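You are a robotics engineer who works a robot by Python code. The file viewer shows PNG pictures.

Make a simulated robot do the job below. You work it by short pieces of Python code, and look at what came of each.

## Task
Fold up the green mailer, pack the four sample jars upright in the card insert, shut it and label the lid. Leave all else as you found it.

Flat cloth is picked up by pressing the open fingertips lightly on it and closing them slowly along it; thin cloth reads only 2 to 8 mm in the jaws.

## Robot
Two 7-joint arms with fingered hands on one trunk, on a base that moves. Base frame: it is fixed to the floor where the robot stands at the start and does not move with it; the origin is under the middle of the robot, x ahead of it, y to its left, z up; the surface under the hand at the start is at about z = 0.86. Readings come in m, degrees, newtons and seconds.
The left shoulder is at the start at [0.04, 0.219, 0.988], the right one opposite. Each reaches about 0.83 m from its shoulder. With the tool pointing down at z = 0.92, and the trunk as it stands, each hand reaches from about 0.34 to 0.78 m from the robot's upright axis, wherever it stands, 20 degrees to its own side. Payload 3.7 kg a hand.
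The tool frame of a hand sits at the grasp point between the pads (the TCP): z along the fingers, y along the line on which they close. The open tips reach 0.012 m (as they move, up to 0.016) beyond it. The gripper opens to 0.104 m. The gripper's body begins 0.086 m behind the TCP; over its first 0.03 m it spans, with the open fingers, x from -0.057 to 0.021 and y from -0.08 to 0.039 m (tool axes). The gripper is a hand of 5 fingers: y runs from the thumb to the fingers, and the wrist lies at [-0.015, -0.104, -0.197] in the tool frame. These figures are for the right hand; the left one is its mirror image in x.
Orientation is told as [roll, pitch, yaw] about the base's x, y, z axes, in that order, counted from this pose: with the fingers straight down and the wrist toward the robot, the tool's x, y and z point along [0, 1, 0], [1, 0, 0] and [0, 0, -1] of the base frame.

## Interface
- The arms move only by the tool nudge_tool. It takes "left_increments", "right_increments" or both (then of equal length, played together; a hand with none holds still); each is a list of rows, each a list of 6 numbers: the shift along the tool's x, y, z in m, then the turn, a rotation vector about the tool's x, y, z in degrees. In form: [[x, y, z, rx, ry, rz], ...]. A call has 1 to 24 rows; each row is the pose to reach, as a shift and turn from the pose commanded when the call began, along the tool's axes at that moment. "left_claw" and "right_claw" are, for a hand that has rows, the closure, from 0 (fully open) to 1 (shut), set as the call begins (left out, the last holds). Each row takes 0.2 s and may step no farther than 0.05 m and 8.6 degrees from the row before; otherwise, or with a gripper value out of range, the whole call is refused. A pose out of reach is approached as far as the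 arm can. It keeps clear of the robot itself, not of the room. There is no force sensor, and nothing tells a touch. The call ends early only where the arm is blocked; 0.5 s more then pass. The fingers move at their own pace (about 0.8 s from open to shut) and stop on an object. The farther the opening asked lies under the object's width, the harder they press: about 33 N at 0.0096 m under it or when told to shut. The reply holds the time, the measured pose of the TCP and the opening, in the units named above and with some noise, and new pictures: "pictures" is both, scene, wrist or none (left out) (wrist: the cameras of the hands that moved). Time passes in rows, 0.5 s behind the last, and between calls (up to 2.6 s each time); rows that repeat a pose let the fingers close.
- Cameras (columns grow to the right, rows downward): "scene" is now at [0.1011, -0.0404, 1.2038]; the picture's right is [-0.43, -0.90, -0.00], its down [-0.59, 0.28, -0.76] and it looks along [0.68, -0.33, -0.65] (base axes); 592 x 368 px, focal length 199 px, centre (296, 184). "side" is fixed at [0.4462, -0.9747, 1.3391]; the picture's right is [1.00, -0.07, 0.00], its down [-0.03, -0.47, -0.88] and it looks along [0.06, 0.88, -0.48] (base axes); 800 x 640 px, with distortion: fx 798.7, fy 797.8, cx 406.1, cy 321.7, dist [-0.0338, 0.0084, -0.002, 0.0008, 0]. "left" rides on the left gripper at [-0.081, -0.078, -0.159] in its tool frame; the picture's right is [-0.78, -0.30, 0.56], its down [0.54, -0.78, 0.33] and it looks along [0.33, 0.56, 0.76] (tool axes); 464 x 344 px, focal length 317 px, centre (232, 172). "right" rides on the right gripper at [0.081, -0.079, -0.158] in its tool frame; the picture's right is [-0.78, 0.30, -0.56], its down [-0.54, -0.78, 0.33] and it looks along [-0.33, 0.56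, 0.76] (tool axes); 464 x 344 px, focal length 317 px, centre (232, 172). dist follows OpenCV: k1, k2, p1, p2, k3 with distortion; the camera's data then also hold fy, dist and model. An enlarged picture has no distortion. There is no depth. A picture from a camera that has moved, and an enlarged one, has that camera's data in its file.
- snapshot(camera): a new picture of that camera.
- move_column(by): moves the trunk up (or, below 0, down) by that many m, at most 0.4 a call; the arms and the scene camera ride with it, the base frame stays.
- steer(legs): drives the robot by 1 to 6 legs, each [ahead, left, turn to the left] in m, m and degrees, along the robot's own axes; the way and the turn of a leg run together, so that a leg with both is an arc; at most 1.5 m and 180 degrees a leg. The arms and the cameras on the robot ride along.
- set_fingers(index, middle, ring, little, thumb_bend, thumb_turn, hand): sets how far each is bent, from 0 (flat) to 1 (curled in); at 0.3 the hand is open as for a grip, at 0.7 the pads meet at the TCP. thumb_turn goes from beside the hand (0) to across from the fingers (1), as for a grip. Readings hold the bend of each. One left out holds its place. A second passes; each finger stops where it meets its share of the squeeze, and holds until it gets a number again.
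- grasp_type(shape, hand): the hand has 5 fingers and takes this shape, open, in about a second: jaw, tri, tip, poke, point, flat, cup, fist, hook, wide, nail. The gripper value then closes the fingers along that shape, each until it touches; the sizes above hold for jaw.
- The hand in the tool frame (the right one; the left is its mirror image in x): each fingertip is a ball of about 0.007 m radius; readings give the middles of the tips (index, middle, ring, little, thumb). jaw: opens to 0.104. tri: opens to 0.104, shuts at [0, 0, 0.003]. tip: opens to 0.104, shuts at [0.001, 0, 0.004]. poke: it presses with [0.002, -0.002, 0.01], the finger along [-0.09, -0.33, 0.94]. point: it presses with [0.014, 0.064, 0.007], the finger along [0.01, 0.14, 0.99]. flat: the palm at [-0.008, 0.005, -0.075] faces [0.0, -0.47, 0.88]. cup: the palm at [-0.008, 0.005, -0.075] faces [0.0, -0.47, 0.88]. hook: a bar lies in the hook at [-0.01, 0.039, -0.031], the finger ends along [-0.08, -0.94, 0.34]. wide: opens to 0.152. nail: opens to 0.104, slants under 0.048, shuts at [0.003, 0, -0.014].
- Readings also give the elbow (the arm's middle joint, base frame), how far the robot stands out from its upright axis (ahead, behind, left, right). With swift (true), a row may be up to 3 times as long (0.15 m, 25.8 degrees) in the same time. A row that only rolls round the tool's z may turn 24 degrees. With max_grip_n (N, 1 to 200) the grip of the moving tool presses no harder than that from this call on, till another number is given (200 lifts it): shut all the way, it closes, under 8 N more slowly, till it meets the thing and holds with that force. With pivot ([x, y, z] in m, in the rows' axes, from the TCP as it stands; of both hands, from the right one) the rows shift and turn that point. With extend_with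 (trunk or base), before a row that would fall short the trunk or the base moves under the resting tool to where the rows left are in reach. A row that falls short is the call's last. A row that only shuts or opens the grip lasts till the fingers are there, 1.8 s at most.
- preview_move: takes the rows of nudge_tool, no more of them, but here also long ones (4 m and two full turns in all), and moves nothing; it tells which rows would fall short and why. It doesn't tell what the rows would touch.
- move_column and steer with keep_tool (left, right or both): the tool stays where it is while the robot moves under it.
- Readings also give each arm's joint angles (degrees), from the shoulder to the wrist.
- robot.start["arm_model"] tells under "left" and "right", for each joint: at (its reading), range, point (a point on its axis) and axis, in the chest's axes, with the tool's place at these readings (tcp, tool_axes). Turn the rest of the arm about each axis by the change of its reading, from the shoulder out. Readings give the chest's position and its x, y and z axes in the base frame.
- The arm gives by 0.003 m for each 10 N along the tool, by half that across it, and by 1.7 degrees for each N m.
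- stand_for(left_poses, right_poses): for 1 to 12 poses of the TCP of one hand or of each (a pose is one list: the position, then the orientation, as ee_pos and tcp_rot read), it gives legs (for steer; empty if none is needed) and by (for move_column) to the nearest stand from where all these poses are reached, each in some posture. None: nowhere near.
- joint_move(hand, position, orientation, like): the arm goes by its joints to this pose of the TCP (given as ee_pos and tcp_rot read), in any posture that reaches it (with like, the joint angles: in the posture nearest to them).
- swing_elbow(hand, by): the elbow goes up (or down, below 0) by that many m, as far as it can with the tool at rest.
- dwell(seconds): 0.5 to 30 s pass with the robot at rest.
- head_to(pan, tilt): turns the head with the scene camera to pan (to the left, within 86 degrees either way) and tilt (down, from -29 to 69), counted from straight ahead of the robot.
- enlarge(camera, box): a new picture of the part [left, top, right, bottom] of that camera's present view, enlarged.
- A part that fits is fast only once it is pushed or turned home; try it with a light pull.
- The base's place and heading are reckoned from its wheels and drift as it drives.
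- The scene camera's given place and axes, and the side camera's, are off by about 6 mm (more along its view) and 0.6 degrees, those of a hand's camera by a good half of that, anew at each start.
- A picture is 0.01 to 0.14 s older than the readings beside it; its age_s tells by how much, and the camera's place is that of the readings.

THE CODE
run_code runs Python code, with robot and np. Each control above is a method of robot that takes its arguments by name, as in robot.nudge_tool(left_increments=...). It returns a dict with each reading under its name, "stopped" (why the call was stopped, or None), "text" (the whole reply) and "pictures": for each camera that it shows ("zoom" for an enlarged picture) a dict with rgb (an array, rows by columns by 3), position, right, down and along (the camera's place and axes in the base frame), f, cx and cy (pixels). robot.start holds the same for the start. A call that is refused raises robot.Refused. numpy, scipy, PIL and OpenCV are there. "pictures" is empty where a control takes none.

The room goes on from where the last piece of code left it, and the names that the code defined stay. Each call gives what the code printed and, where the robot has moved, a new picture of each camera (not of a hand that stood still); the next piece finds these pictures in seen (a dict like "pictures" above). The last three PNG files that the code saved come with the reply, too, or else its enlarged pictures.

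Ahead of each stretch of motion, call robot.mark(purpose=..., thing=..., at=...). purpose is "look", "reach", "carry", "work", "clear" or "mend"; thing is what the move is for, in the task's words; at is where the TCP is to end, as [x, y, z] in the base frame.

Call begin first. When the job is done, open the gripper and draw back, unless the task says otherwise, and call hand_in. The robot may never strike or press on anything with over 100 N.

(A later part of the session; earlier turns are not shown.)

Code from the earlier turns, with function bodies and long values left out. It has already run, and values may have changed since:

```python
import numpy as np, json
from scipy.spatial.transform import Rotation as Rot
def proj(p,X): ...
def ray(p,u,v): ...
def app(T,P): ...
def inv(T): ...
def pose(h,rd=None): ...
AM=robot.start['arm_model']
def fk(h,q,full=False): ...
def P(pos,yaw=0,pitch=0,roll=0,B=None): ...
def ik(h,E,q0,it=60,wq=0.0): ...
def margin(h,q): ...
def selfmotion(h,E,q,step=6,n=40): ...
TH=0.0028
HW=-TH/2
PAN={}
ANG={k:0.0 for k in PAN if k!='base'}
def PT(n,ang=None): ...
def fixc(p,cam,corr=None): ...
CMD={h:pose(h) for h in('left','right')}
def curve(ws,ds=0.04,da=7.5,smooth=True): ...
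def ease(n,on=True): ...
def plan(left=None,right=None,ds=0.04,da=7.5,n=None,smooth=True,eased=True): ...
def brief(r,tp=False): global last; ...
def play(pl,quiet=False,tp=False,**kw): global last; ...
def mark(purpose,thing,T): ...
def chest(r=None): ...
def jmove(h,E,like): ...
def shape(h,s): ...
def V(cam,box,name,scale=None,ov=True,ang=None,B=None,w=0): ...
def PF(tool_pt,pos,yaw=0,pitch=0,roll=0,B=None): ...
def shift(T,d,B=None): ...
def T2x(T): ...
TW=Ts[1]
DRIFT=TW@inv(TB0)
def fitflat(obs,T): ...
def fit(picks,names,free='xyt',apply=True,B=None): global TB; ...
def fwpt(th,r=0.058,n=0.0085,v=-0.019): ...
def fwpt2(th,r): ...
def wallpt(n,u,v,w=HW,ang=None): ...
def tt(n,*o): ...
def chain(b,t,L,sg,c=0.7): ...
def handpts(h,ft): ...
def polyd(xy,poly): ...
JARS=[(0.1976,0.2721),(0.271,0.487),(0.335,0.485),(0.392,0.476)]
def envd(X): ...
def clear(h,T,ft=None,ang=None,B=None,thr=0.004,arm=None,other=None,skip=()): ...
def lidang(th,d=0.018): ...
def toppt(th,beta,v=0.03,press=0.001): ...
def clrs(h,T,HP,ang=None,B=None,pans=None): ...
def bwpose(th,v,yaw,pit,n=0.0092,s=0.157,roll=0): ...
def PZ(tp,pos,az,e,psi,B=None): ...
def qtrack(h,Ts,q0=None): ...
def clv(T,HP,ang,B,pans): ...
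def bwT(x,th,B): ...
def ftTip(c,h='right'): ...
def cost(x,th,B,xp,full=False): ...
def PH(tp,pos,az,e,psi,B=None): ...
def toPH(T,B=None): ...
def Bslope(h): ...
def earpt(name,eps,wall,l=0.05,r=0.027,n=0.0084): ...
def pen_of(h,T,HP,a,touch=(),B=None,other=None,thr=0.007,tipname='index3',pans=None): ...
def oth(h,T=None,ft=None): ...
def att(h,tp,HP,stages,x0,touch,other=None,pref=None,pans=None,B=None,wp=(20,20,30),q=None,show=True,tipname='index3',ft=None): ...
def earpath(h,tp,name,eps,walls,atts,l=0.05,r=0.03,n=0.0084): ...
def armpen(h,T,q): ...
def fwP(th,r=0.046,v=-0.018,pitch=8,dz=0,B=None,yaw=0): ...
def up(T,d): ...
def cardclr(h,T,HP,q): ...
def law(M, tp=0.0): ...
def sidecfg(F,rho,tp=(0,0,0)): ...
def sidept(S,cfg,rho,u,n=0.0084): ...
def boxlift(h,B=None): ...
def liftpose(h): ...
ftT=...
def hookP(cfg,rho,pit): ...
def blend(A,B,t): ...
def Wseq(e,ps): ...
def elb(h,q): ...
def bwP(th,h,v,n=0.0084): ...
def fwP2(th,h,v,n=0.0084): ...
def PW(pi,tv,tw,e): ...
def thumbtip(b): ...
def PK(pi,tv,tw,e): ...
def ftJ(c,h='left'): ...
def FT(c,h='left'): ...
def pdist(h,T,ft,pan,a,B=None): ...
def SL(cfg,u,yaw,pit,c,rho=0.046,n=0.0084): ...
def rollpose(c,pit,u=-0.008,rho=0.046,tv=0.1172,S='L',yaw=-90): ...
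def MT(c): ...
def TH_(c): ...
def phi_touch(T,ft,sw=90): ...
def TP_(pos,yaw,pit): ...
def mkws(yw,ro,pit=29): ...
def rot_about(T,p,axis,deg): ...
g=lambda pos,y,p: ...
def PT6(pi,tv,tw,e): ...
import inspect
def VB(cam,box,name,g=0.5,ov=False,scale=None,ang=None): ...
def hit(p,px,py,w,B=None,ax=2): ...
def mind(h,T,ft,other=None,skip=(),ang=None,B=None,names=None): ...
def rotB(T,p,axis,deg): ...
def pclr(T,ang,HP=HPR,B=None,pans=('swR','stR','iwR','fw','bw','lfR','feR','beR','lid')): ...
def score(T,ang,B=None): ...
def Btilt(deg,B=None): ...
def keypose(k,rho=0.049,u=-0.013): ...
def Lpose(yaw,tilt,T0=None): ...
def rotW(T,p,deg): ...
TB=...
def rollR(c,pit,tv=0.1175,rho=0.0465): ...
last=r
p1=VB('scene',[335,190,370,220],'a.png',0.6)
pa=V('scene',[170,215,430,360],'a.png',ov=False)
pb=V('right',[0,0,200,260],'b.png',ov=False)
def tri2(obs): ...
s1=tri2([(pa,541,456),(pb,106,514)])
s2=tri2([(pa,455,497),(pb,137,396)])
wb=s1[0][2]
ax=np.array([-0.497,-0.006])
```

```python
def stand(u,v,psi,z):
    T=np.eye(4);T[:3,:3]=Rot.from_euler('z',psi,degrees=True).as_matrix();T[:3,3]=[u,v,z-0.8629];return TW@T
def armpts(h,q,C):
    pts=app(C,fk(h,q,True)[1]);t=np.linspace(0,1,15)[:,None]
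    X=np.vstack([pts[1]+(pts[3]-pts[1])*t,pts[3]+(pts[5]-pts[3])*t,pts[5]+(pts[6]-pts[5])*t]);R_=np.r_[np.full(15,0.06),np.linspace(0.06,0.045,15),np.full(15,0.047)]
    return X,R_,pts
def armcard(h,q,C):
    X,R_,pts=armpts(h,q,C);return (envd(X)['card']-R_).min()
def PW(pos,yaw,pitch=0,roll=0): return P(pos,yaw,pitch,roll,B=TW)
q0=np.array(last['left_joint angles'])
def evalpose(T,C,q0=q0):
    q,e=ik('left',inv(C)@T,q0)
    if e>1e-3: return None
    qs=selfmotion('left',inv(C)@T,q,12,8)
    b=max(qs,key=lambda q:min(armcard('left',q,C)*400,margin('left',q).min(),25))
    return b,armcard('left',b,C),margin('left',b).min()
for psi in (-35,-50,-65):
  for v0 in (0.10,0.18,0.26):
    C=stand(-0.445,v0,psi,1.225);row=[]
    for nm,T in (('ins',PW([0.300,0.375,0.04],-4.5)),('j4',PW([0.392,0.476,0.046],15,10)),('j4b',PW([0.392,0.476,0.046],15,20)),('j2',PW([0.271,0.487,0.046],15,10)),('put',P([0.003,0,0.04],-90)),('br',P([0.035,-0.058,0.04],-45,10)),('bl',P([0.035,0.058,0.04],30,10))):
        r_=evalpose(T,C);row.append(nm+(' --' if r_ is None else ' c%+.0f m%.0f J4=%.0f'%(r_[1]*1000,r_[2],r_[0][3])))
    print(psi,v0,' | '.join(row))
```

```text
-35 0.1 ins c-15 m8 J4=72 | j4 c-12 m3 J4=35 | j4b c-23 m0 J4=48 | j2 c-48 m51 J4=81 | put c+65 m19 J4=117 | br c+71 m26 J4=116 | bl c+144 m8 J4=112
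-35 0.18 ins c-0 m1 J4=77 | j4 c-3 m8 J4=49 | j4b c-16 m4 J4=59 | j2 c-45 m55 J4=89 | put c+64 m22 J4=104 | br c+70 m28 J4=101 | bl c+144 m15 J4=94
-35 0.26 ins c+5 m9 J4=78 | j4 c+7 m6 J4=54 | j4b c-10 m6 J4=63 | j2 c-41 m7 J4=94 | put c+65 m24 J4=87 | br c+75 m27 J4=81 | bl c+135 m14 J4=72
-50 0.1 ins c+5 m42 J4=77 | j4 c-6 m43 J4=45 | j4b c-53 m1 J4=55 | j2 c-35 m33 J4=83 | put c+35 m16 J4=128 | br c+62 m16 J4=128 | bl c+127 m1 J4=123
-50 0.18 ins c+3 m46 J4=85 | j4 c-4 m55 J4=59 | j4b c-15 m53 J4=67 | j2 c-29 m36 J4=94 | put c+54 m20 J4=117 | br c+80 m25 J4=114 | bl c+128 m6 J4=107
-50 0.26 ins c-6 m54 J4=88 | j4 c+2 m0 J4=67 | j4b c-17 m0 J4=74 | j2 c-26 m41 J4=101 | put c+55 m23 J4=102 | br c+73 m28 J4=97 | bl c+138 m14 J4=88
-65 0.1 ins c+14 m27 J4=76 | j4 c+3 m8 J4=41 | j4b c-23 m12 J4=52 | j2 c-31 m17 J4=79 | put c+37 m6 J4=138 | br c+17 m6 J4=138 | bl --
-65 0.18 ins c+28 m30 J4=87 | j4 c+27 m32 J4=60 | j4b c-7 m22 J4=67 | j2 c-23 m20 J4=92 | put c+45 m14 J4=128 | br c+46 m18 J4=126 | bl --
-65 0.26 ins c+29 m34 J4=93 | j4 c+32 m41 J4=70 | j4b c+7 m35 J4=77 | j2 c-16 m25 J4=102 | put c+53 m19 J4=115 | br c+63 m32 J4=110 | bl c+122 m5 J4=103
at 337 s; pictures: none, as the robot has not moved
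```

```python
def ftTri(gap,h='left'):
    y=gap/2+0.007
    f=np.array([[0.009,y-0.001,0.004],[-0.008,y-0.001,0.004],[-0.0254,-0.0057,-0.065],[-0.037,-0.005,-0.071],[0.0005,-y,0.0025]])
    if h=='left': f[:,0]*=-1
    return f
HOLES={'BR':(0.0355,-0.058),'BL':(0.0355,0.058),'FR':(-0.0295,-0.058),'FL':(-0.0295,0.058)}
HPT=handpts('left',ftTri(0.053))
ANG.update(lid=0,lfL=0,lfR=0,tuck=0,feL=90,beL=90,stL=80,iwL=100)
PTc={n:inv(PT(n)) for n in ('fw','bw','lid','lfL','lfR','iwL','iwR','stL','stR','tuck')}
def boxclr(Tb,HP,jars=()):
    X=app(Tb,HP[0]);out={}
    for n,M in PTc.items():
        L=app(M,X);out[n]=np.hypot(polyd(L[:,:2],PAN[n]['poly']),np.maximum(0,abs(L[:,2]-HW)-TH/2))-HP[1]
    for n in jars:
        j=HOLES[n];out[n]=np.hypot(np.maximum(0,np.hypot(X[:,0]-j[0],X[:,1]-j[1])-0.0225),np.maximum(0,X[:,2]-0.052))-HP[1]
    out['tab']=np.linalg.norm(np.maximum(0,np.maximum(np.array([-0.022,-0.003,0])-X,X-np.array([0.028,0.003,0.047]))),axis=1)-HP[1]
    k=min(out,key=lambda n:out[n].min());return out[k].min(),k,HP[2][out[k].argmin()]
I4=np.eye(4)
import time;t0=time.time()
for hn,hp in HOLES.items():
    print('==',hn)
    for pit in (-10,0,10,20):
        row=[]
        for yaw in range(-135,91,15):
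            Tb=PF([0,0,0.003],[hp[0],hp[1],0.042],yaw,pit,0,B=I4)
            d,k,m=boxclr(Tb,HPT,[n for n in HOLES if n!=hn]);row.append('%+3.0f'%(d*1000))
        print('%3d'%pit,' '.join(row))
print('   ',' '.join('%3d'%y for y in range(-135,91,15)),time.time()-t0)
```

```text
== BR
-10 -46 -35 -21 -15 -15 -15 -15 -15 -10  -9  -9  -9  -8  +1  -1  -2
  0 -31 -42 -31 -15 -15 -15 -11  -9  -9  -9  -9  -8  -3  -2  -6  -7
 10 -15 -30 -42 -15 -14  -8  -2  -6  -8  -7  -5  -3  +0  -7  -9  -9
 20 -15 -18 -44 -15 -10  -1  +2  -2  -9  -9  -7  +1  -6  -9  -9  -9
== BL
-10 -44 -27 -11 -15 -15 -15 -15 -15 -10  -9  -9  -9  -8 -12 -10  -8
  0 -31 -26 -11 -15 -15 -15 -11  -9  -9  -9  -9  -8  -4  -8 -17  -8
 10 -15 -30 -19 -15 -14  -8  -2  -6  -8  -7  -5  -3  -0  -5 -20  -7
 20 -15 -18 -24 -15 -10  -9  -5  -2  -9  -9  -7  +1  +3  -1 -16  -7
== FR
-10  -8  -8  -8  -8  -8  -8  -4  -5  -8  -8  -8  -3  +7  +2  -1  -2
  0  -9  -8  -8  -8  -7  -5  -0  -2  -5  -4  -3  +0  +4  -2  -6  -7
 10 -34  -8  -6  -5  -3  -1  +3  -1  -6  -7  -5  -0  +0  -7  -9  -9
 20 -41 -25  -2  -1  +2  +3  -2  -7  -9  -9  -9  -6  -6  -9  -9  -9
== FL
-10  +1  +2  -1  -2  -1  +3  +7  -5  -8  -8  -8  -3  -8  -8  -8  -8
  0  +0  -2  -6  -7  -5  -1  +6  -2  -5  -4  -3  +0  -4  -8  -8  -8
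 10 -13  -7  -9  -9  -9  -6  +2  -1  -6  -7  -5  -0  -0  -5  -7  -6
 20 -31  -9  -9  -9  -9  -9  -5  -7  -9  -9  -9  -6  -0  -1  -2  -1
    -135 -120 -105 -90 -75 -60 -45 -30 -15   0  15  30  45  60  75  90 1.5523908138275146
at 337 s; pictures: none, as the robot has not moved
```

```python
from scipy.optimize import minimize
HPT=handpts('left',ftTri(0.051))
ORDER=['BR','BL','FR','FL']
def place_b(hn,yaw,pit,rol,wg=0.045):
    hp=HOLES[hn];return PF([0,0,0.003],[hp[0],hp[1],wg],yaw,pit,rol,B=I4)
for i,hn in enumerate(ORDER):
    res=[]
    for y0 in (-90,-50,-20,45):
        f=lambda x:-boxclr(place_b(hn,*x),HPT,ORDER[:i])[0]*1000+0.004*(x[1]**2+x[2]**2)
        s=minimize(f,[y0,8,0],method='Nelder-Mead',options=dict(initial_simplex=np.array([[y0,8,0],[y0+10,8,0],[y0,16,0],[y0,8,8]]),xatol=0.5,fatol=0.05))
        d,k,m=boxclr(place_b(hn,*s.x),HPT,ORDER[:i]);res.append('%s %+.1f %s %s'%(np.round(s.x),d*1000,k,m))
    print(hn,' | '.join(res))
```

```text
BR [-46.  30.   9.] +8.6 bw middle3 | [-48.  32.   4.] +9.1 iwR index3 | [-48.  31.   4.] +9.0 iwR index3 | [ 48.   9. -13.] +4.8 iwR thumb2
BL [-72. -14.  20.] +4.6 lid little1 | [-59.  -9.  23.] +7.0 iwL thumb2 | [-48.  16.  23.] +7.2 iwL thumb2 | [50. 27.  3.] +7.6 iwL middle3
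FR [-43.  13. -16.] +8.2 iwR index3 | [-43.  14. -14.] +8.3 iwR index2 | [-43.  15. -14.] +8.3 iwR index3 | [ 44.  -6. -11.] +9.8 tab middle2
FL [-51. -16.  -4.] +9.9 tab index2 | [-46.  -8.  10.] +10.7 iwL thumb2 | [-47.  -9.  10.] +10.6 iwL thumb2 | [41. 18. 16.] +8.3 fw thumb1
at 337 s; pictures: none, as the robot has not moved
```

```python
TILT={'BR':(24,4),'BL':(10,22),'FR':(13,-12),'FL':(-8,8)}
PYAW={'BR':-46,'BL':-50,'FR':-43,'FL':-46}
def pickpose(j,yaw,tilt,wg=0.050): return PF([0,0,0.003],[JARS[j][0],JARS[j][1],wg],yaw,tilt[0],tilt[1],B=TW)
HPO=handpts('left',ftTri(0.066))
def pickclr(j,T,gone=()):
    X=app(T,HPO[0]);ds=envd(X);out={n:(d-HPO[1]).min() for n,d in ds.items() if n!='jar%d'%(j+1) and n not in gone and n not in('table','tray')}
    k=min(out,key=out.get);return out[k],k
qn=np.array([107.,20,-100,100,80,-40,0])
def evalpose(T,C,q0):
    q,e=ik('left',inv(C)@T,q0)
    if e>1e-3: return None
    qs=selfmotion('left',inv(C)@T,q,12,6)
    b=max(qs,key=lambda q:min(armcard('left',q,C)*400,margin('left',q).min(),25))
    return b,armcard('left',b,C),margin('left',b).min()
for psi,v0 in ((-55,0.24),):
    C=stand(-0.445,v0,psi,1.225)
    for hn in ORDER:
        r_=evalpose(TB@place_b(hn,PYAW[hn],*TILT[hn]),C,qn);print(hn,None if r_ is None else (np.round(r_[0]),round(r_[1]*1000),round(r_[2])),'%.1f'%(1000*boxclr(place_b(hn,PYAW[hn],*TILT[hn]),HPT,ORDER[:ORDER.index(hn)])[0]))
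    for j in range(4):
        print('jar',j+1)
        for hn in ORDER:
            row=[]
            for yaw in (-110,-85,-60,-35,-10,15,40,65,90):
                T=pickpose(j,yaw,TILT[hn]);r_=evalpose(T,C,qn);c,k=pickclr(j,T)
                row.append('      --     ' if r_ is None else 'c%+3.0f m%2.0f h%+3.0f'%(r_[1]*1000,r_[2],c*1000))
            print('  ',hn,' | '.join(row))
```

```text
BR (array([  85.,   32., -119.,  110.,   12.,  -81.,  113.]), 61, 28) 5.3
BL (array([  93.,   36., -126.,  124.,   28.,  -91.,  102.]), 67, 20) 5.8
FR (array([  91.,   31., -123.,  115.,   20.,  -70.,  127.]), 82, 24) 7.5
FL (array([  94.,   38., -117.,  123.,   50.,  -79.,  100.]), 66, 21) 9.7
jar 1
   BR       --      | c-51 m 7 h-11 | c-45 m39 h-20 | c-47 m17 h-46 | c-47 m19 h-46 | c-35 m 4 h+19 | c-22 m 6 h+48 |       --      |       --     
   BL c-17 m 4 h -2 | c-34 m 2 h-20 | c-47 m22 h-40 | c-47 m21 h-46 | c-40 m 1 h+15 | c-21 m 5 h+62 | c+18 m 4 h+77 |       --      |       --     
   FR c +4 m 2 h+91 | c -4 m 0 h+47 | c-24 m 4 h +2 | c-44 m35 h-20 | c-47 m24 h-46 | c-45 m20 h-37 | c-39 m 1 h+22 |       --      |       --     
   FL c+17 m39 h+25 | c+12 m46 h -7 | c +4 m39 h +6 | c -5 m34 h+17 | c -9 m34 h+16 | c -9 m 8 h+40 | c+11 m 5 h+71 |       --      |       --     
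jar 2
   BR       --      |       --      | c-51 m 0 h+13 | c-29 m37 h -5 | c-48 m12 h-25 | c-49 m17 h-22 | c-29 m40 h +9 |       --      |       --     
   BL c-50 m 0 h+34 | c-38 m 4 h+16 | c-42 m 4 h -9 | c-46 m26 h -1 | c-35 m34 h -3 | c-18 m42 h -6 | c -2 m31 h +4 |       --      |       --     
   FR       --      |       --      | c-43 m 3 h+17 | c-44 m 5 h +2 | c -8 m34 h -4 | c-42 m29 h -3 | c-22 m21 h +5 |       --      |       --     
   FL c+18 m13 h+34 | c+22 m14 h+31 | c+19 m24 h+18 | c+20 m35 h -1 | c+21 m36 h -7 | c+21 m39 h -7 | c+29 m43 h +2 | c+83 m21 h+22 | c+79 m24 h+39
jar 3
   BR       --      |       --      | c-56 m 4 h+10 | c +2 m44 h +1 | c-51 m20 h -9 | c-25 m43 h -7 | c-11 m45 h +8 |       --      |       --     
   BL       --      | c-48 m 2 h+25 | c-25 m 2 h +8 | c-14 m37 h -5 | c -7 m42 h -8 | c +1 m50 h -7 | c+13 m 8 h +4 |       --      |       --     
   FR       --      |       --      |       --      | c-38 m 5 h -7 | c+26 m39 h -8 | c-12 m38 h -8 | c +5 m37 h +6 |       --      |       --     
   FL       --      |       --      | c+18 m19 h +8 | c+24 m40 h -7 | c+27 m46 h -7 | c+25 m49 h -7 | c+20 m51 h +4 | c+56 m12 h+23 |       --     
jar 4
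   BR       --      |       --      |       --      | c +2 m46 h -9 | c-33 m19 h -9 | c-10 m50 h -5 | c +2 m 6 h+14 |       --      |       --     
   BL       --      |       --      | c-42 m 1 h +7 | c +6 m47 h -8 | c +3 m51 h -8 | c+10 m 8 h -2 | c+19 m 7 h+14 |       --      |       --     
   FR       --      |       --      |       --      |       --      | c+27 m32 h -8 | c +6 m47 h -8 | c +8 m51 h+11 |       --      |       --     
   FL       --      |       --      |       --      | c+17 m11 h -2 | c+20 m12 h -8 | c+22 m16 h -3 | c+22 m12 h+14 |       --      |       --
at 337 s; pictures: none, as the robot has not moved
```

```python
def armpts(h,q,C):
    pts=app(C,fk(h,q,True)[1]);t=np.linspace(0,1,15)[:,None]
    X=np.vstack([pts[1]+(pts[3]-pts[1])*t,pts[3]+(pts[5]-pts[3])*t,pts[5]+(pts[6]-pts[5])*t])
    R_=np.r_[np.full(15,0.057),np.interp(t[:,0],[0,0.25,0.45,0.85,1],[0.057,0.055,0.044,0.044,0.048]),np.full(15,0.047)]
    return X,R_,pts
CP=np.array([(-0.088,-0.003),(0.064,0.266),(0.107,-0.003)]);iTW=inv(TW)
def cardd(X):
    W=app(iTW,X);return np.hypot(polyd(W[:,[0,2]],CP),np.maximum(0,0.298-W[:,1]))
def armcard(h,q,C):
    X,R_,pts=armpts(h,q,C);return (cardd(X)-R_).min()
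def elbowset(T,C,seed):
    """postures for pose T along the self motion"""
    q,e=ik('left',inv(C)@T,seed)
    if e>1e-3: return []
    return selfmotion('left',inv(C)@T,q,14,9)
def bestq(T,C,seeds):
    o=None
    for s in seeds:
        for q in elbowset(T,C,s):
            c=armcard('left',q,C)*1000;m=margin('left',q).min();sc=min(c,1.5*m,q[3]-10)
            if o is None or sc>o[0]: o=(sc,c,m,q)
        if o is not None: break
    return o
seeds=[np.array([125.,40,-110,70,20,-60,110]),np.array([130.,50,-90,70,-40,-50,150]),np.array([120.,40,-100,80,80,-50,20])]
t0=time.time()
for psi,v0 in ((-65,0.26),(-75,0.32)):
    C=stand(-0.44,v0,psi,1.228);print('STAND',psi,v0,np.round(app(iTW@C,[0.039,0.221,0]),3))
    for j in (1,2,3):
        for hn in ORDER:
            row=[]
            for yaw in (-80,-60,-40,40,55,70):
                T=pickpose(j,yaw,TILT[hn]);o=bestq(T,C,seeds);c,k=pickclr(j,T)
                row.append('      --     ' if o is None else 'c%+3.0f m%2.0f h%+3.0f'%(o[1],o[2],c*1000))
            print('  j%d'%(j+1),hn,' | '.join(row))
print(time.time()-t0)
```

```text
STAND -65 0.26 [-0.223  0.318  0.365]
  j2 BR c-48 m 0 h+31 | c+16 m24 h+13 | c -1 m31 h -4 | c -6 m28 h +9 | c +9 m33 h+17 | c+29 m28 h+26
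  j2 BL c-35 m 9 h +9 | c-35 m 3 h -9 | c-35 m14 h -5 | c+40 m40 h +4 | c+45 m34 h+14 | c+39 m25 h+24
  j2 FR       --      | c-30 m 1 h+17 | c-32 m 2 h +4 | c -8 m 9 h +5 | c +5 m13 h+16 | c+18 m17 h+26
  j2 FL c+22 m24 h+30 | c+29 m25 h+18 | c+40 m25 h +3 | c+58 m32 h +2 | c+64 m35 h+14 | c+57 m38 h+26
  j3 BR       --      | c-37 m 0 h+10 | c+29 m46 h +2 | c+26 m38 h +8 | c+27 m39 h+17 | c-56 m 0 h+26
  j3 BL c-24 m 4 h+22 | c-16 m 4 h +8 | c -3 m12 h -4 | c+38 m43 h +4 | c+28 m33 h+15 | c+22 m22 h+15
  j3 FR       --      |       --      | c-31 m 1 h -4 | c+31 m21 h +6 | c+39 m26 h+16 | c+45 m27 h+23
  j3 FL c+18 m13 h+22 | c+31 m16 h +8 | c+35 m33 h -6 | c+67 m42 h +4 | c+53 m45 h+16 | c+46 m43 h+26
  j4 BR       --      |       --      | c+19 m34 h -4 | c+28 m49 h+14 | c+19 m42 h+24 | c+21 m11 h+17
  j4 BL       --      | c-21 m 9 h +7 | c+11 m 5 h -7 | c+26 m21 h+14 | c +4 m14 h +1 |       --     
  j4 FR       --      |       --      |       --      | c+49 m36 h+11 | c+44 m40 h+23 | c+33 m41 h+20
  j4 FL       --      |       --      | c+26 m19 h +1 | c+35 m40 h+14 | c+28 m22 h +4 |       --     
STAND -75 0.32 [-0.216  0.34   0.365]
  j2 BR c-20 m 0 h+31 | c -1 m 4 h+13 | c -2 m 8 h -4 | c +5 m19 h +9 | c+23 m26 h+17 | c+42 m28 h+26
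  j2 BL c-33 m 4 h +9 | c+27 m28 h -9 | c-13 m14 h -5 | c+55 m35 h +4 | c+69 m39 h+14 | c+79 m41 h+24
  j2 FR       --      | c-30 m 8 h+17 | c-33 m 6 h +4 | c -3 m 1 h +5 | c +9 m10 h+16 | c+22 m15 h+26
  j2 FL c+35 m18 h+30 | c+38 m16 h+18 | c+48 m17 h +3 | c+74 m27 h +2 | c+86 m29 h+14 | c+91 m32 h+26
  j3 BR       --      | c -8 m 0 h+10 | c+37 m11 h +2 | c+40 m32 h +8 | c+44 m38 h+17 | c+47 m33 h+26
  j3 BL c-23 m 8 h+22 | c-15 m10 h +8 | c +4 m15 h -4 | c+62 m42 h +4 | c+54 m37 h+15 | c+30 m28 h+15
  j3 FR       --      |       --      | c-34 m10 h -4 | c+35 m20 h +6 | c+39 m27 h+16 | c+41 m27 h+23
  j3 FL c+20 m21 h+22 | c+34 m22 h +8 | c+50 m25 h -6 | c+86 m35 h +4 | c+83 m38 h+16 | c+78 m42 h+26
  j4 BR       --      |       --      | c+12 m 4 h -4 | c+50 m43 h+14 | c+40 m43 h+24 | c+25 m21 h+17
  j4 BL c-27 m 6 h+23 | c-13 m 7 h +7 | c+19 m17 h -7 | c+44 m47 h+14 | c+19 m11 h +1 |       --     
  j4 FR       --      |       --      |       --      | c+48 m34 h+11 | c+57 m35 h+23 | c+56 m35 h+20
  j4 FL       --      | c+20 m10 h+14 | c+33 m28 h +1 | c+65 m46 h+14 | c+47 m36 h +4 |       --     
17.7443687915802
at 337 s; pictures: none, as the robot has not moved
```

```python
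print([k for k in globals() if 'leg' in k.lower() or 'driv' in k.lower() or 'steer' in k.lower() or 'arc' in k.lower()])
for k in ('legs','leg'):
    if k in globals(): print(k,globals()[k])
CS=stand(-0.44,0.29,-70,1.228)
def track(Ts,q0,C):
    q=np.array(q0,float);out=[]
    for T in Ts:
        q,e=ik('left',inv(C)@T,q);out.append((q.copy(),e))
    return out
def pathrows(A,ws,ds=0.04,da=7.5):
    c=curve([A]+list(ws),ds,da,True);N=int(np.ceil(c[1]+1.45));return [c[0](t) for t in ease(N,True)]
for hn in ORDER:
    T=TB@place_b(hn,PYAW[hn],*TILT[hn]);o=bestq(T,CS,[np.array([100.,40,-125,115,10,-80,130])]);print(hn,np.round(o[3]),round(o[1]),round(o[2]))
T=P([0.003,0,0.04],-90);o=bestq(T,CS,[np.array([100.,40,-125,115,50,-80,60])]);print('put',np.round(o[3]),round(o[1]),round(o[2]))
for nm,T in (('ins',PW([0.300,0.375,0.04],-4.5)),('j4',pickpose(3,48,TILT['BR'])),('j3',pickpose(2,55,TILT['BL'])),('j2',pickpose(1,55,TILT['FL']))):
    o=bestq(T,CS,seeds);print(nm,np.round(o[3]),round(o[1]),round(o[2]))
for yaw in (-90,-60,-30,0,30,60,90):
    T=pickpose(0,yaw,TILT['FR']);o=bestq(T,CS,seeds);c,k=pickclr(0,T);print('j1',yaw,None if o is None else (np.round(o[3]),round(o[1]),round(o[2])),round(c*1000),k)
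```

```text
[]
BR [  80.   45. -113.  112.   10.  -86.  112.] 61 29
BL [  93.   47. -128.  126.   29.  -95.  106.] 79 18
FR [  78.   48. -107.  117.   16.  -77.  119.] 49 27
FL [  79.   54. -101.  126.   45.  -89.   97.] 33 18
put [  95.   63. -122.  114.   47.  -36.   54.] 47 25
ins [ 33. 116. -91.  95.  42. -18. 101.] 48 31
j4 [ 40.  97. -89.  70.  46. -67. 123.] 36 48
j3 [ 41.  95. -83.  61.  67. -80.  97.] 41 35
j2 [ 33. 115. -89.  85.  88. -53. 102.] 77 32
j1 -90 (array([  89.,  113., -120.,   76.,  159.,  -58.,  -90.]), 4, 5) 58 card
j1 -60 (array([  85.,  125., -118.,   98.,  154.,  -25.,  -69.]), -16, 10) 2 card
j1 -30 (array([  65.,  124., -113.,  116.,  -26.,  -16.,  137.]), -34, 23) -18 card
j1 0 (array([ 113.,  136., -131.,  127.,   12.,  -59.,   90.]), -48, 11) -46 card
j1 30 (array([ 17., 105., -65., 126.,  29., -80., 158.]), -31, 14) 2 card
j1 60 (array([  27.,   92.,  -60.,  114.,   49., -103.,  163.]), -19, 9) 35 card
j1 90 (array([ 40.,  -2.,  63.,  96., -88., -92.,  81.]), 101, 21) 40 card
at 337 s; pictures: none, as the robot has not moved
```

```python
print(np.round(proj(fixc(robot.snapshot(camera='right')['pictures']['right'],'right'),app(TB,[[-0.038,0.1,0],[0.038,0.1,0]])),0))
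pa=VB('right',[215,15,285,75],'a.png',0.35)
pb=VB('scene',[270,180,305,208],'b.png',0.45)
pc=VB('left',[240,170,285,205],'c.png',0.4)
```

```text
[[254.  45.]
 [306.  93.]]
at 337 s; pictures: a.png, b.png, c.png
```

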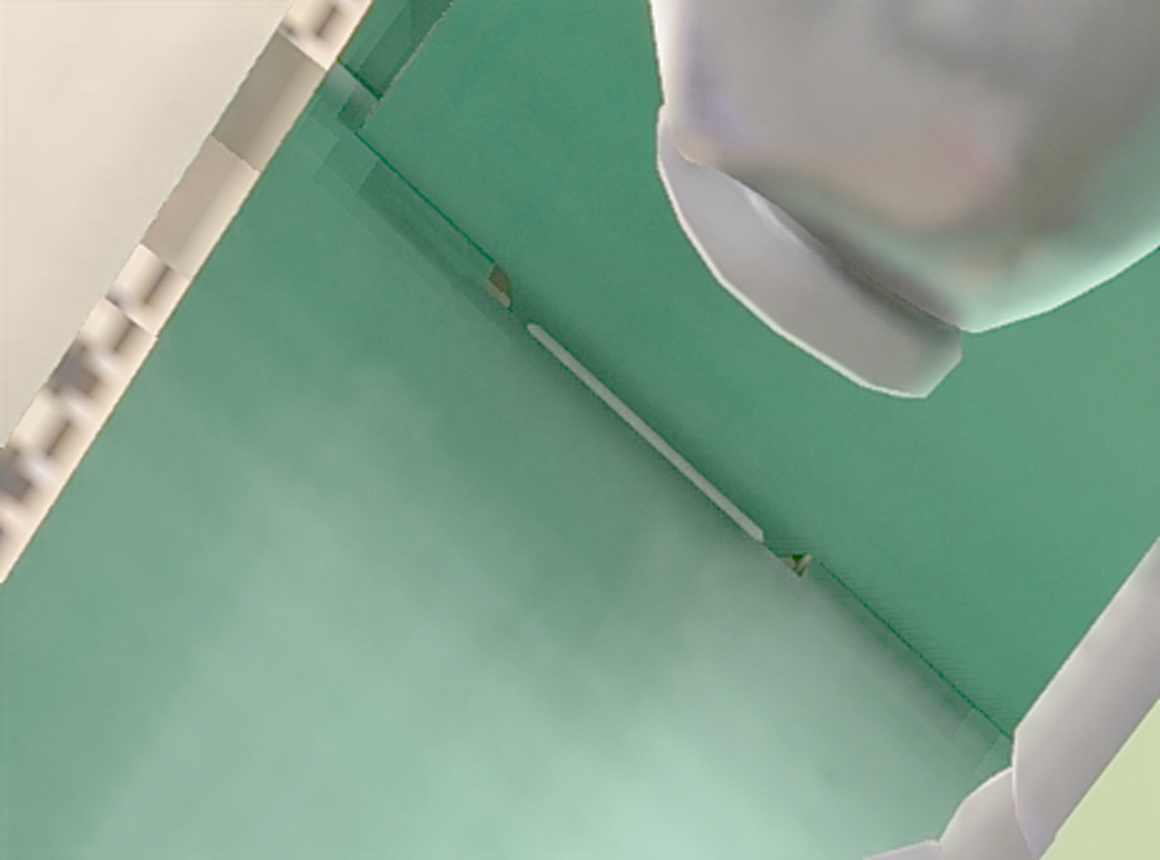

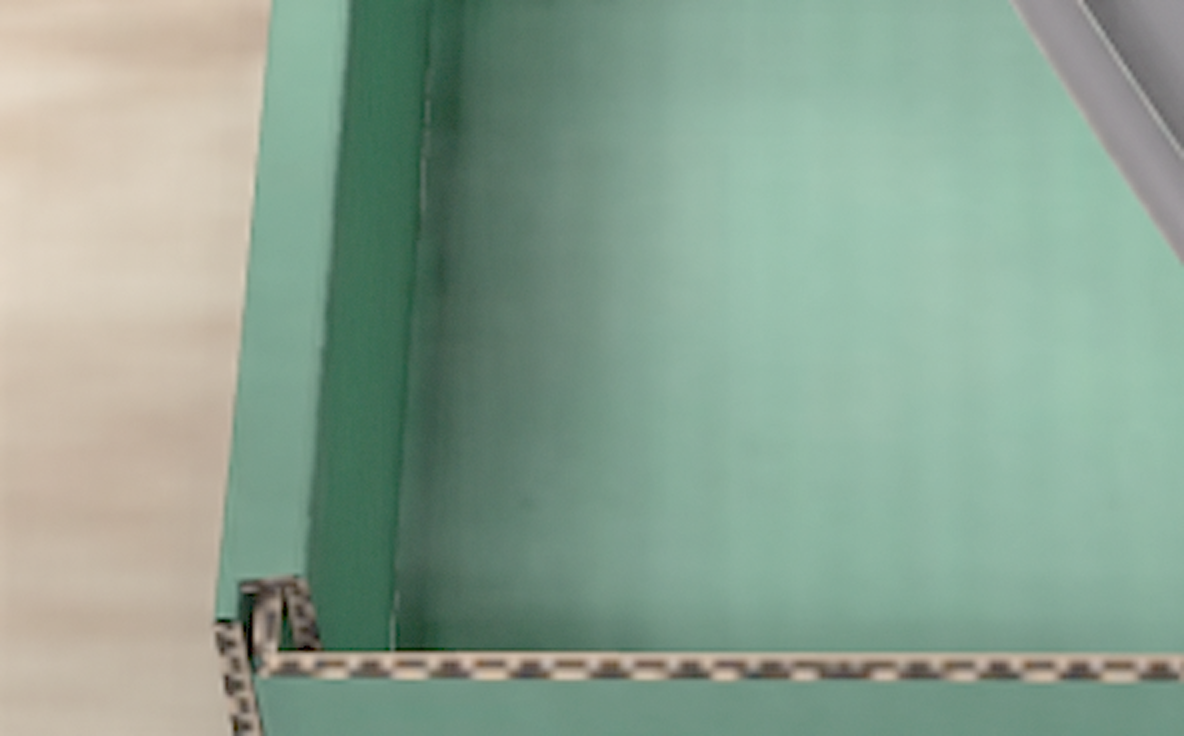

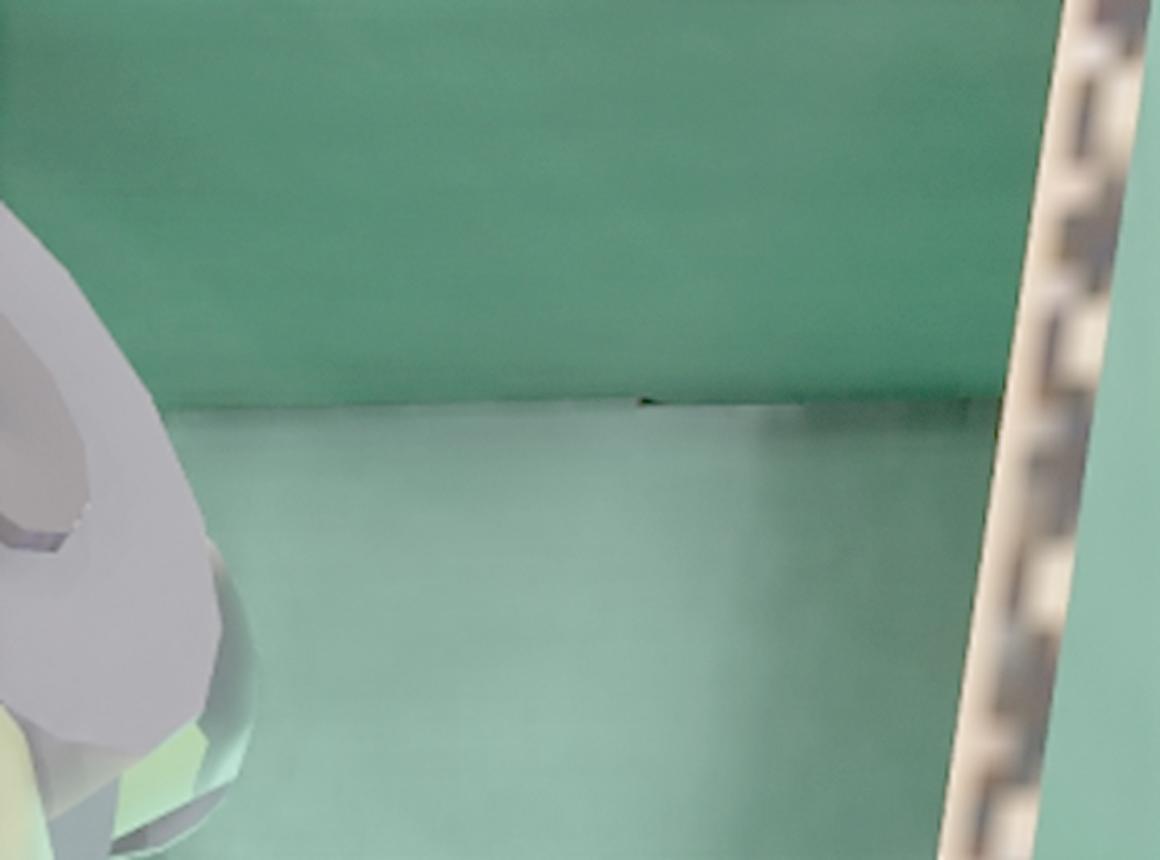

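```python
picks=[(pb,227,622,'swL',-0.0732,0.1768,HW),(pb,262,665,'fw',-0.1397,0.1051,HW),(pb,243,590,'stL',-0.0697,0.1768,HW),(pb,297,583,'stL',-0.0697,0.1833,HW),(p1,735,345,'swR',-0.0732,-0.1768,HW),(p1,596,643,'swR',-0.0732,-0.1081,HW),(p1,705,380,'fw',-0.1397,-0.1051,HW),(p1,666,305,'stR',-0.0697,-0.1833,HW),(p1,718,307,'stR',-0.0697,-0.1768,HW)]
T_,a_=fit(picks,['fw','stL','stR'],apply=True);ANG['iwL']=180-ANG['stL'];ANG['iwR']=180-ANG['stR']
ftPLm=np.array(last['left_fingertips'])
Lh=PZ(ftPLm[0],[-0.028,0.1025,0.088],-80,88,-5)
pl=plan(left=[shift(blend(CMD['left'],Lh,0.7),[0,0,0.015]),Lh]);qs=qtrack('left',pl['left'])
for T,(q,e_) in zip(pl['left'],qs): print(np.round(app(inv(TB)@T,ftPLm[0]),3),np.round(q),clear('left',T,ftPLm,arm=q,thr=0.008),round(1000*armcard('left',q,chest())))
```

```text
base {'x': np.float64(0.0006), 'y': np.float64(-0.0003), 't': np.float64(-0.1819)} in TW [-0.0522 -0.0622 -1.0902] {'fw': 84.9, 'stL': 72.7, 'stR': 82.4} res mm [ 0.9 -0.   0.2  0.1 -0.4  0.2  0.3 -0.2 -0.5 -0.8 -1.2  1.4 -0.  -0.1 -0.1 -0.1  0.6  0.2]
[-0.047 -0.071  0.107] [ 108.   23. -111.  119.   68.  -37.   50.]  199
[-0.043 -0.036  0.109] [ 110.   29. -114.  120.   76.  -33.   37.]  204
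[-0.039 -0.002  0.109] [ 112.   35. -117.  120.   86.  -31.   21.]  198
[-0.035  0.033  0.109] [ 112.   41. -118.  119.   97.  -31.    4.]  179
[-0.032  0.066  0.105] [ 110.   47. -117.  117.  105.  -35.  -12.]  151
[-0.029  0.091  0.094] [ 107.   50. -116.  115.  109.  -37.  -22.]  126
[-0.028  0.102  0.088] [ 106.   52. -115.  114.  111.  -38.  -26.]  114
at 337 s; pictures: none, as the robot has not moved
```

```python
import inspect,time
brief(last,True)
for T in pl['left']: print(np.round((inv(TB)@T)[:3,3],4), clear('left',T))
print(np.round(app(inv(TB)@Lh,np.array(ftPLm[0])),4))
VB('right',[215,15,285,75],'a.png',0.35)
VB('scene',[255,140,410,240],'b.png',0.6)
V('side',[0,320,300,640],'c.png',ov=False)
```

```text
t=336.6 stop=None chest z 1.168
 left [-0.0716 -0.0263  0.1022] rpy [ -1.8  -3.4 -58.7] err(mm,deg) [-1.9 -0.9  0.1] [ 0.2 -0.   0.1] gap 0.0960 point q [ 107.   20. -110.  118.   65.  -40.   55.] elb [-0.12  0.36  0.39]
    bend [0.29, 1.0, 1.0, 1.0, 0.98, 0.87] tips(tool) [[-0.0137, 0.0637, 0.0], [0.0107, -0.0072, -0.0571], [0.0248, -0.0102, -0.0624], [0.0369, -0.0104, -0.0668], [-0.0187, 0.0307, -0.0274]]
    tips(box) [[-0.0503, -0.0878, 0.1064], [-0.0664, -0.0108, 0.1584], [-0.056, -0.0006, 0.1631], [-0.0457, 0.0061, 0.1671], [-0.0718, -0.0604, 0.1319]]
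 right [-0.0101 -0.1051  0.033 ] rpy [-0.   2.6 91. ] err(mm,deg) [-0.4  0.1  1.8] [0.4 0.  0.2] gap 0.0418 jaw q [ 42.  40. -36. 102.  83. -90. -46.] elb [-0.22 -0.36  0.13]
    bend [0.54, 0.54, 0.54, 0.54, 0.53, 1.0] tips(tool) [[0.0059, 0.0287, 0.0039], [-0.0119, 0.0282, 0.0042], [-0.0271, 0.0278, 0.0006], [-0.042, 0.0304, -0.0125], [-0.0005, -0.0285, 0.0032]]
    tips(box) [[-0.0165, -0.0767, 0.0278], [0.0013, -0.0769, 0.0275], [0.0165, -0.0769, 0.0311], [0.0314, -0.0734, 0.0441], [-0.0091, -0.1337, 0.0311]]
[-0.0665 -0.0091  0.1032] 
[-0.0593  0.0269  0.1048] 
[-0.0523  0.0621  0.1055] 
[-0.0454  0.0969  0.1057] 
[-0.0385  0.131   0.1019] 
[-0.0336  0.156   0.0913] 
[-0.0312  0.1675  0.0857] 
[-0.028   0.1025  0.088 ]
at 337 s; pictures: a.png, b.png, c.png
```

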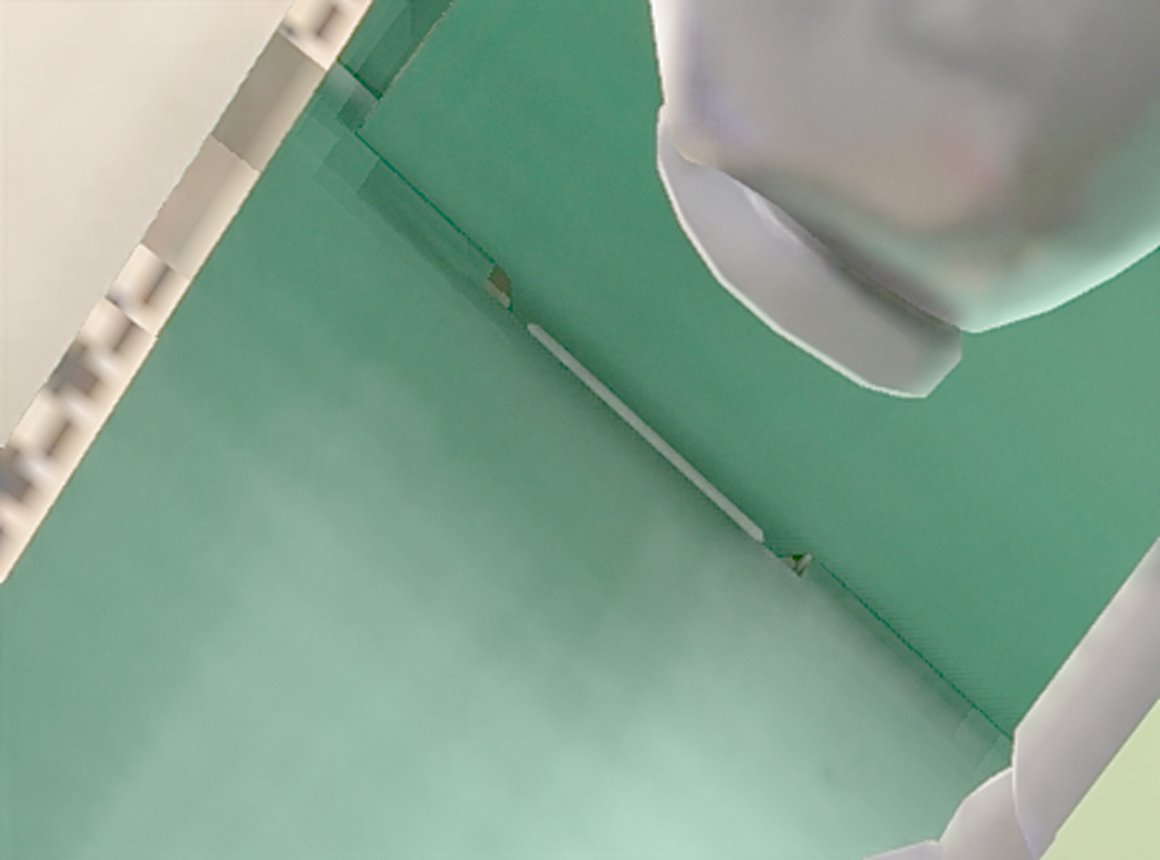

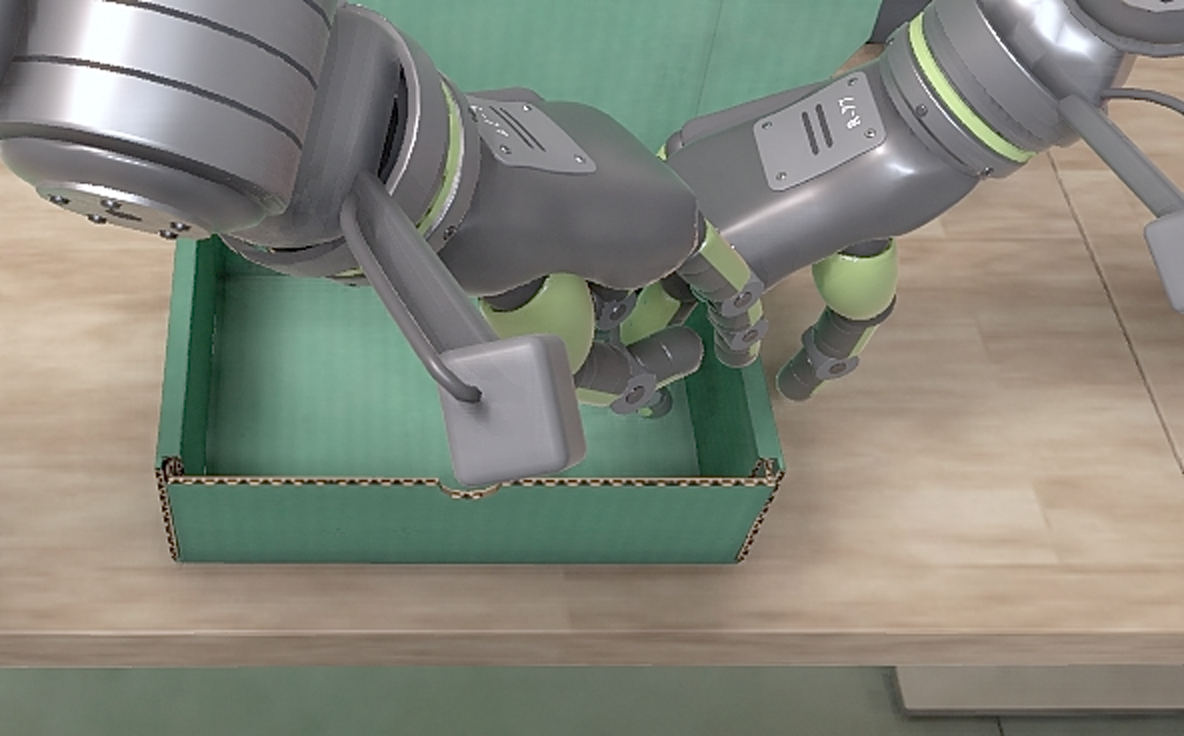

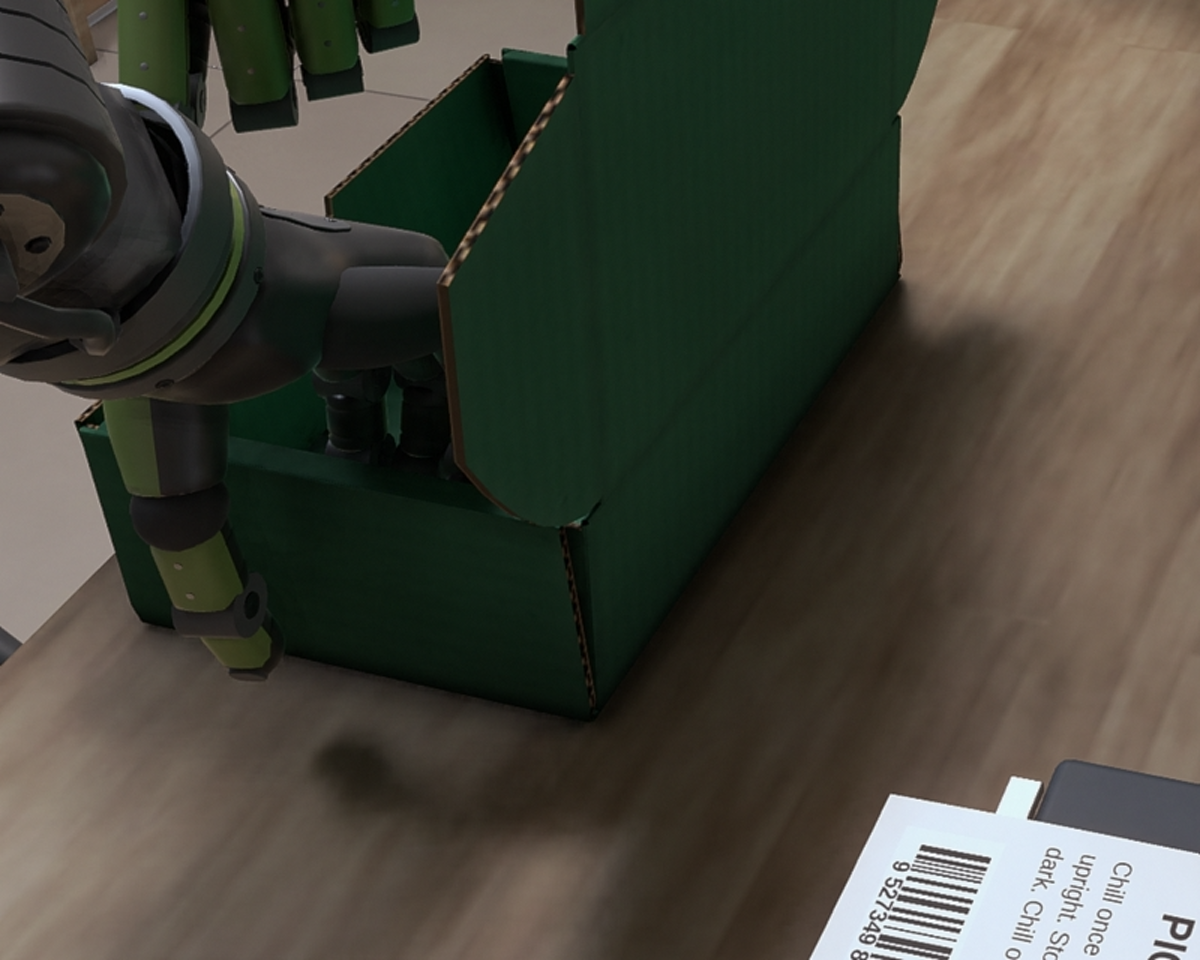

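```python
mark('reach','left side wall of the green mailer',Lh)
play(pl,tp=True)
VB('scene',[255,140,410,240],'b.png',0.6)
VB('left',[120,60,464,344],'a.png',0.6)
```

```text
t=338.9 stop=None chest z 1.171
 left [-0.0326  0.1667  0.0866] rpy [ -0.1  -2.  -74.8] err(mm,deg) [-1.4 -0.8  0.9] [ 0.  -0.1  0.2] gap 0.0960 point q [ 104.   52. -114.  114.  109.  -38.  -25.] elb [-0.21  0.51  0.35]
    bend [0.29, 1.0, 1.0, 1.0, 0.98, 0.87] tips(tool) [[-0.0137, 0.0637, 0.0], [0.0107, -0.0072, -0.0571], [0.0248, -0.0102, -0.0624], [0.0369, -0.0104, -0.0668], [-0.0187, 0.0307, -0.0274]]
    tips(box) [[-0.0291, 0.1017, 0.0888], [-0.0246, 0.1784, 0.1434], [-0.0118, 0.1852, 0.1486], [-0.0002, 0.1887, 0.1529], [-0.0428, 0.1331, 0.1151]]
 right [-0.0094 -0.1052  0.0315] rpy [-0.1  2.7 91. ] err(mm,deg) [0.3 0.1 0.3] [ 0.3 -0.1  0.2] gap 0.0418 jaw q [ 42.  40. -36. 102.  83. -90. -47.] elb [-0.22 -0.36  0.13]
    bend [0.54, 0.54, 0.54, 0.54, 0.53, 1.0] tips(tool) [[0.0059, 0.0287, 0.0039], [-0.0119, 0.0282, 0.0042], [-0.0271, 0.0278, 0.0006], [-0.042, 0.0304, -0.0125], [-0.0005, -0.0285, 0.0032]]
    tips(box) [[-0.0158, -0.0768, 0.0262], [0.002, -0.077, 0.026], [0.0172, -0.077, 0.0296], [0.032, -0.0735, 0.0426], [-0.0084, -0.1338, 0.0296]]
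at 339 s; pictures: scene, left, side, b.png, a.png
```

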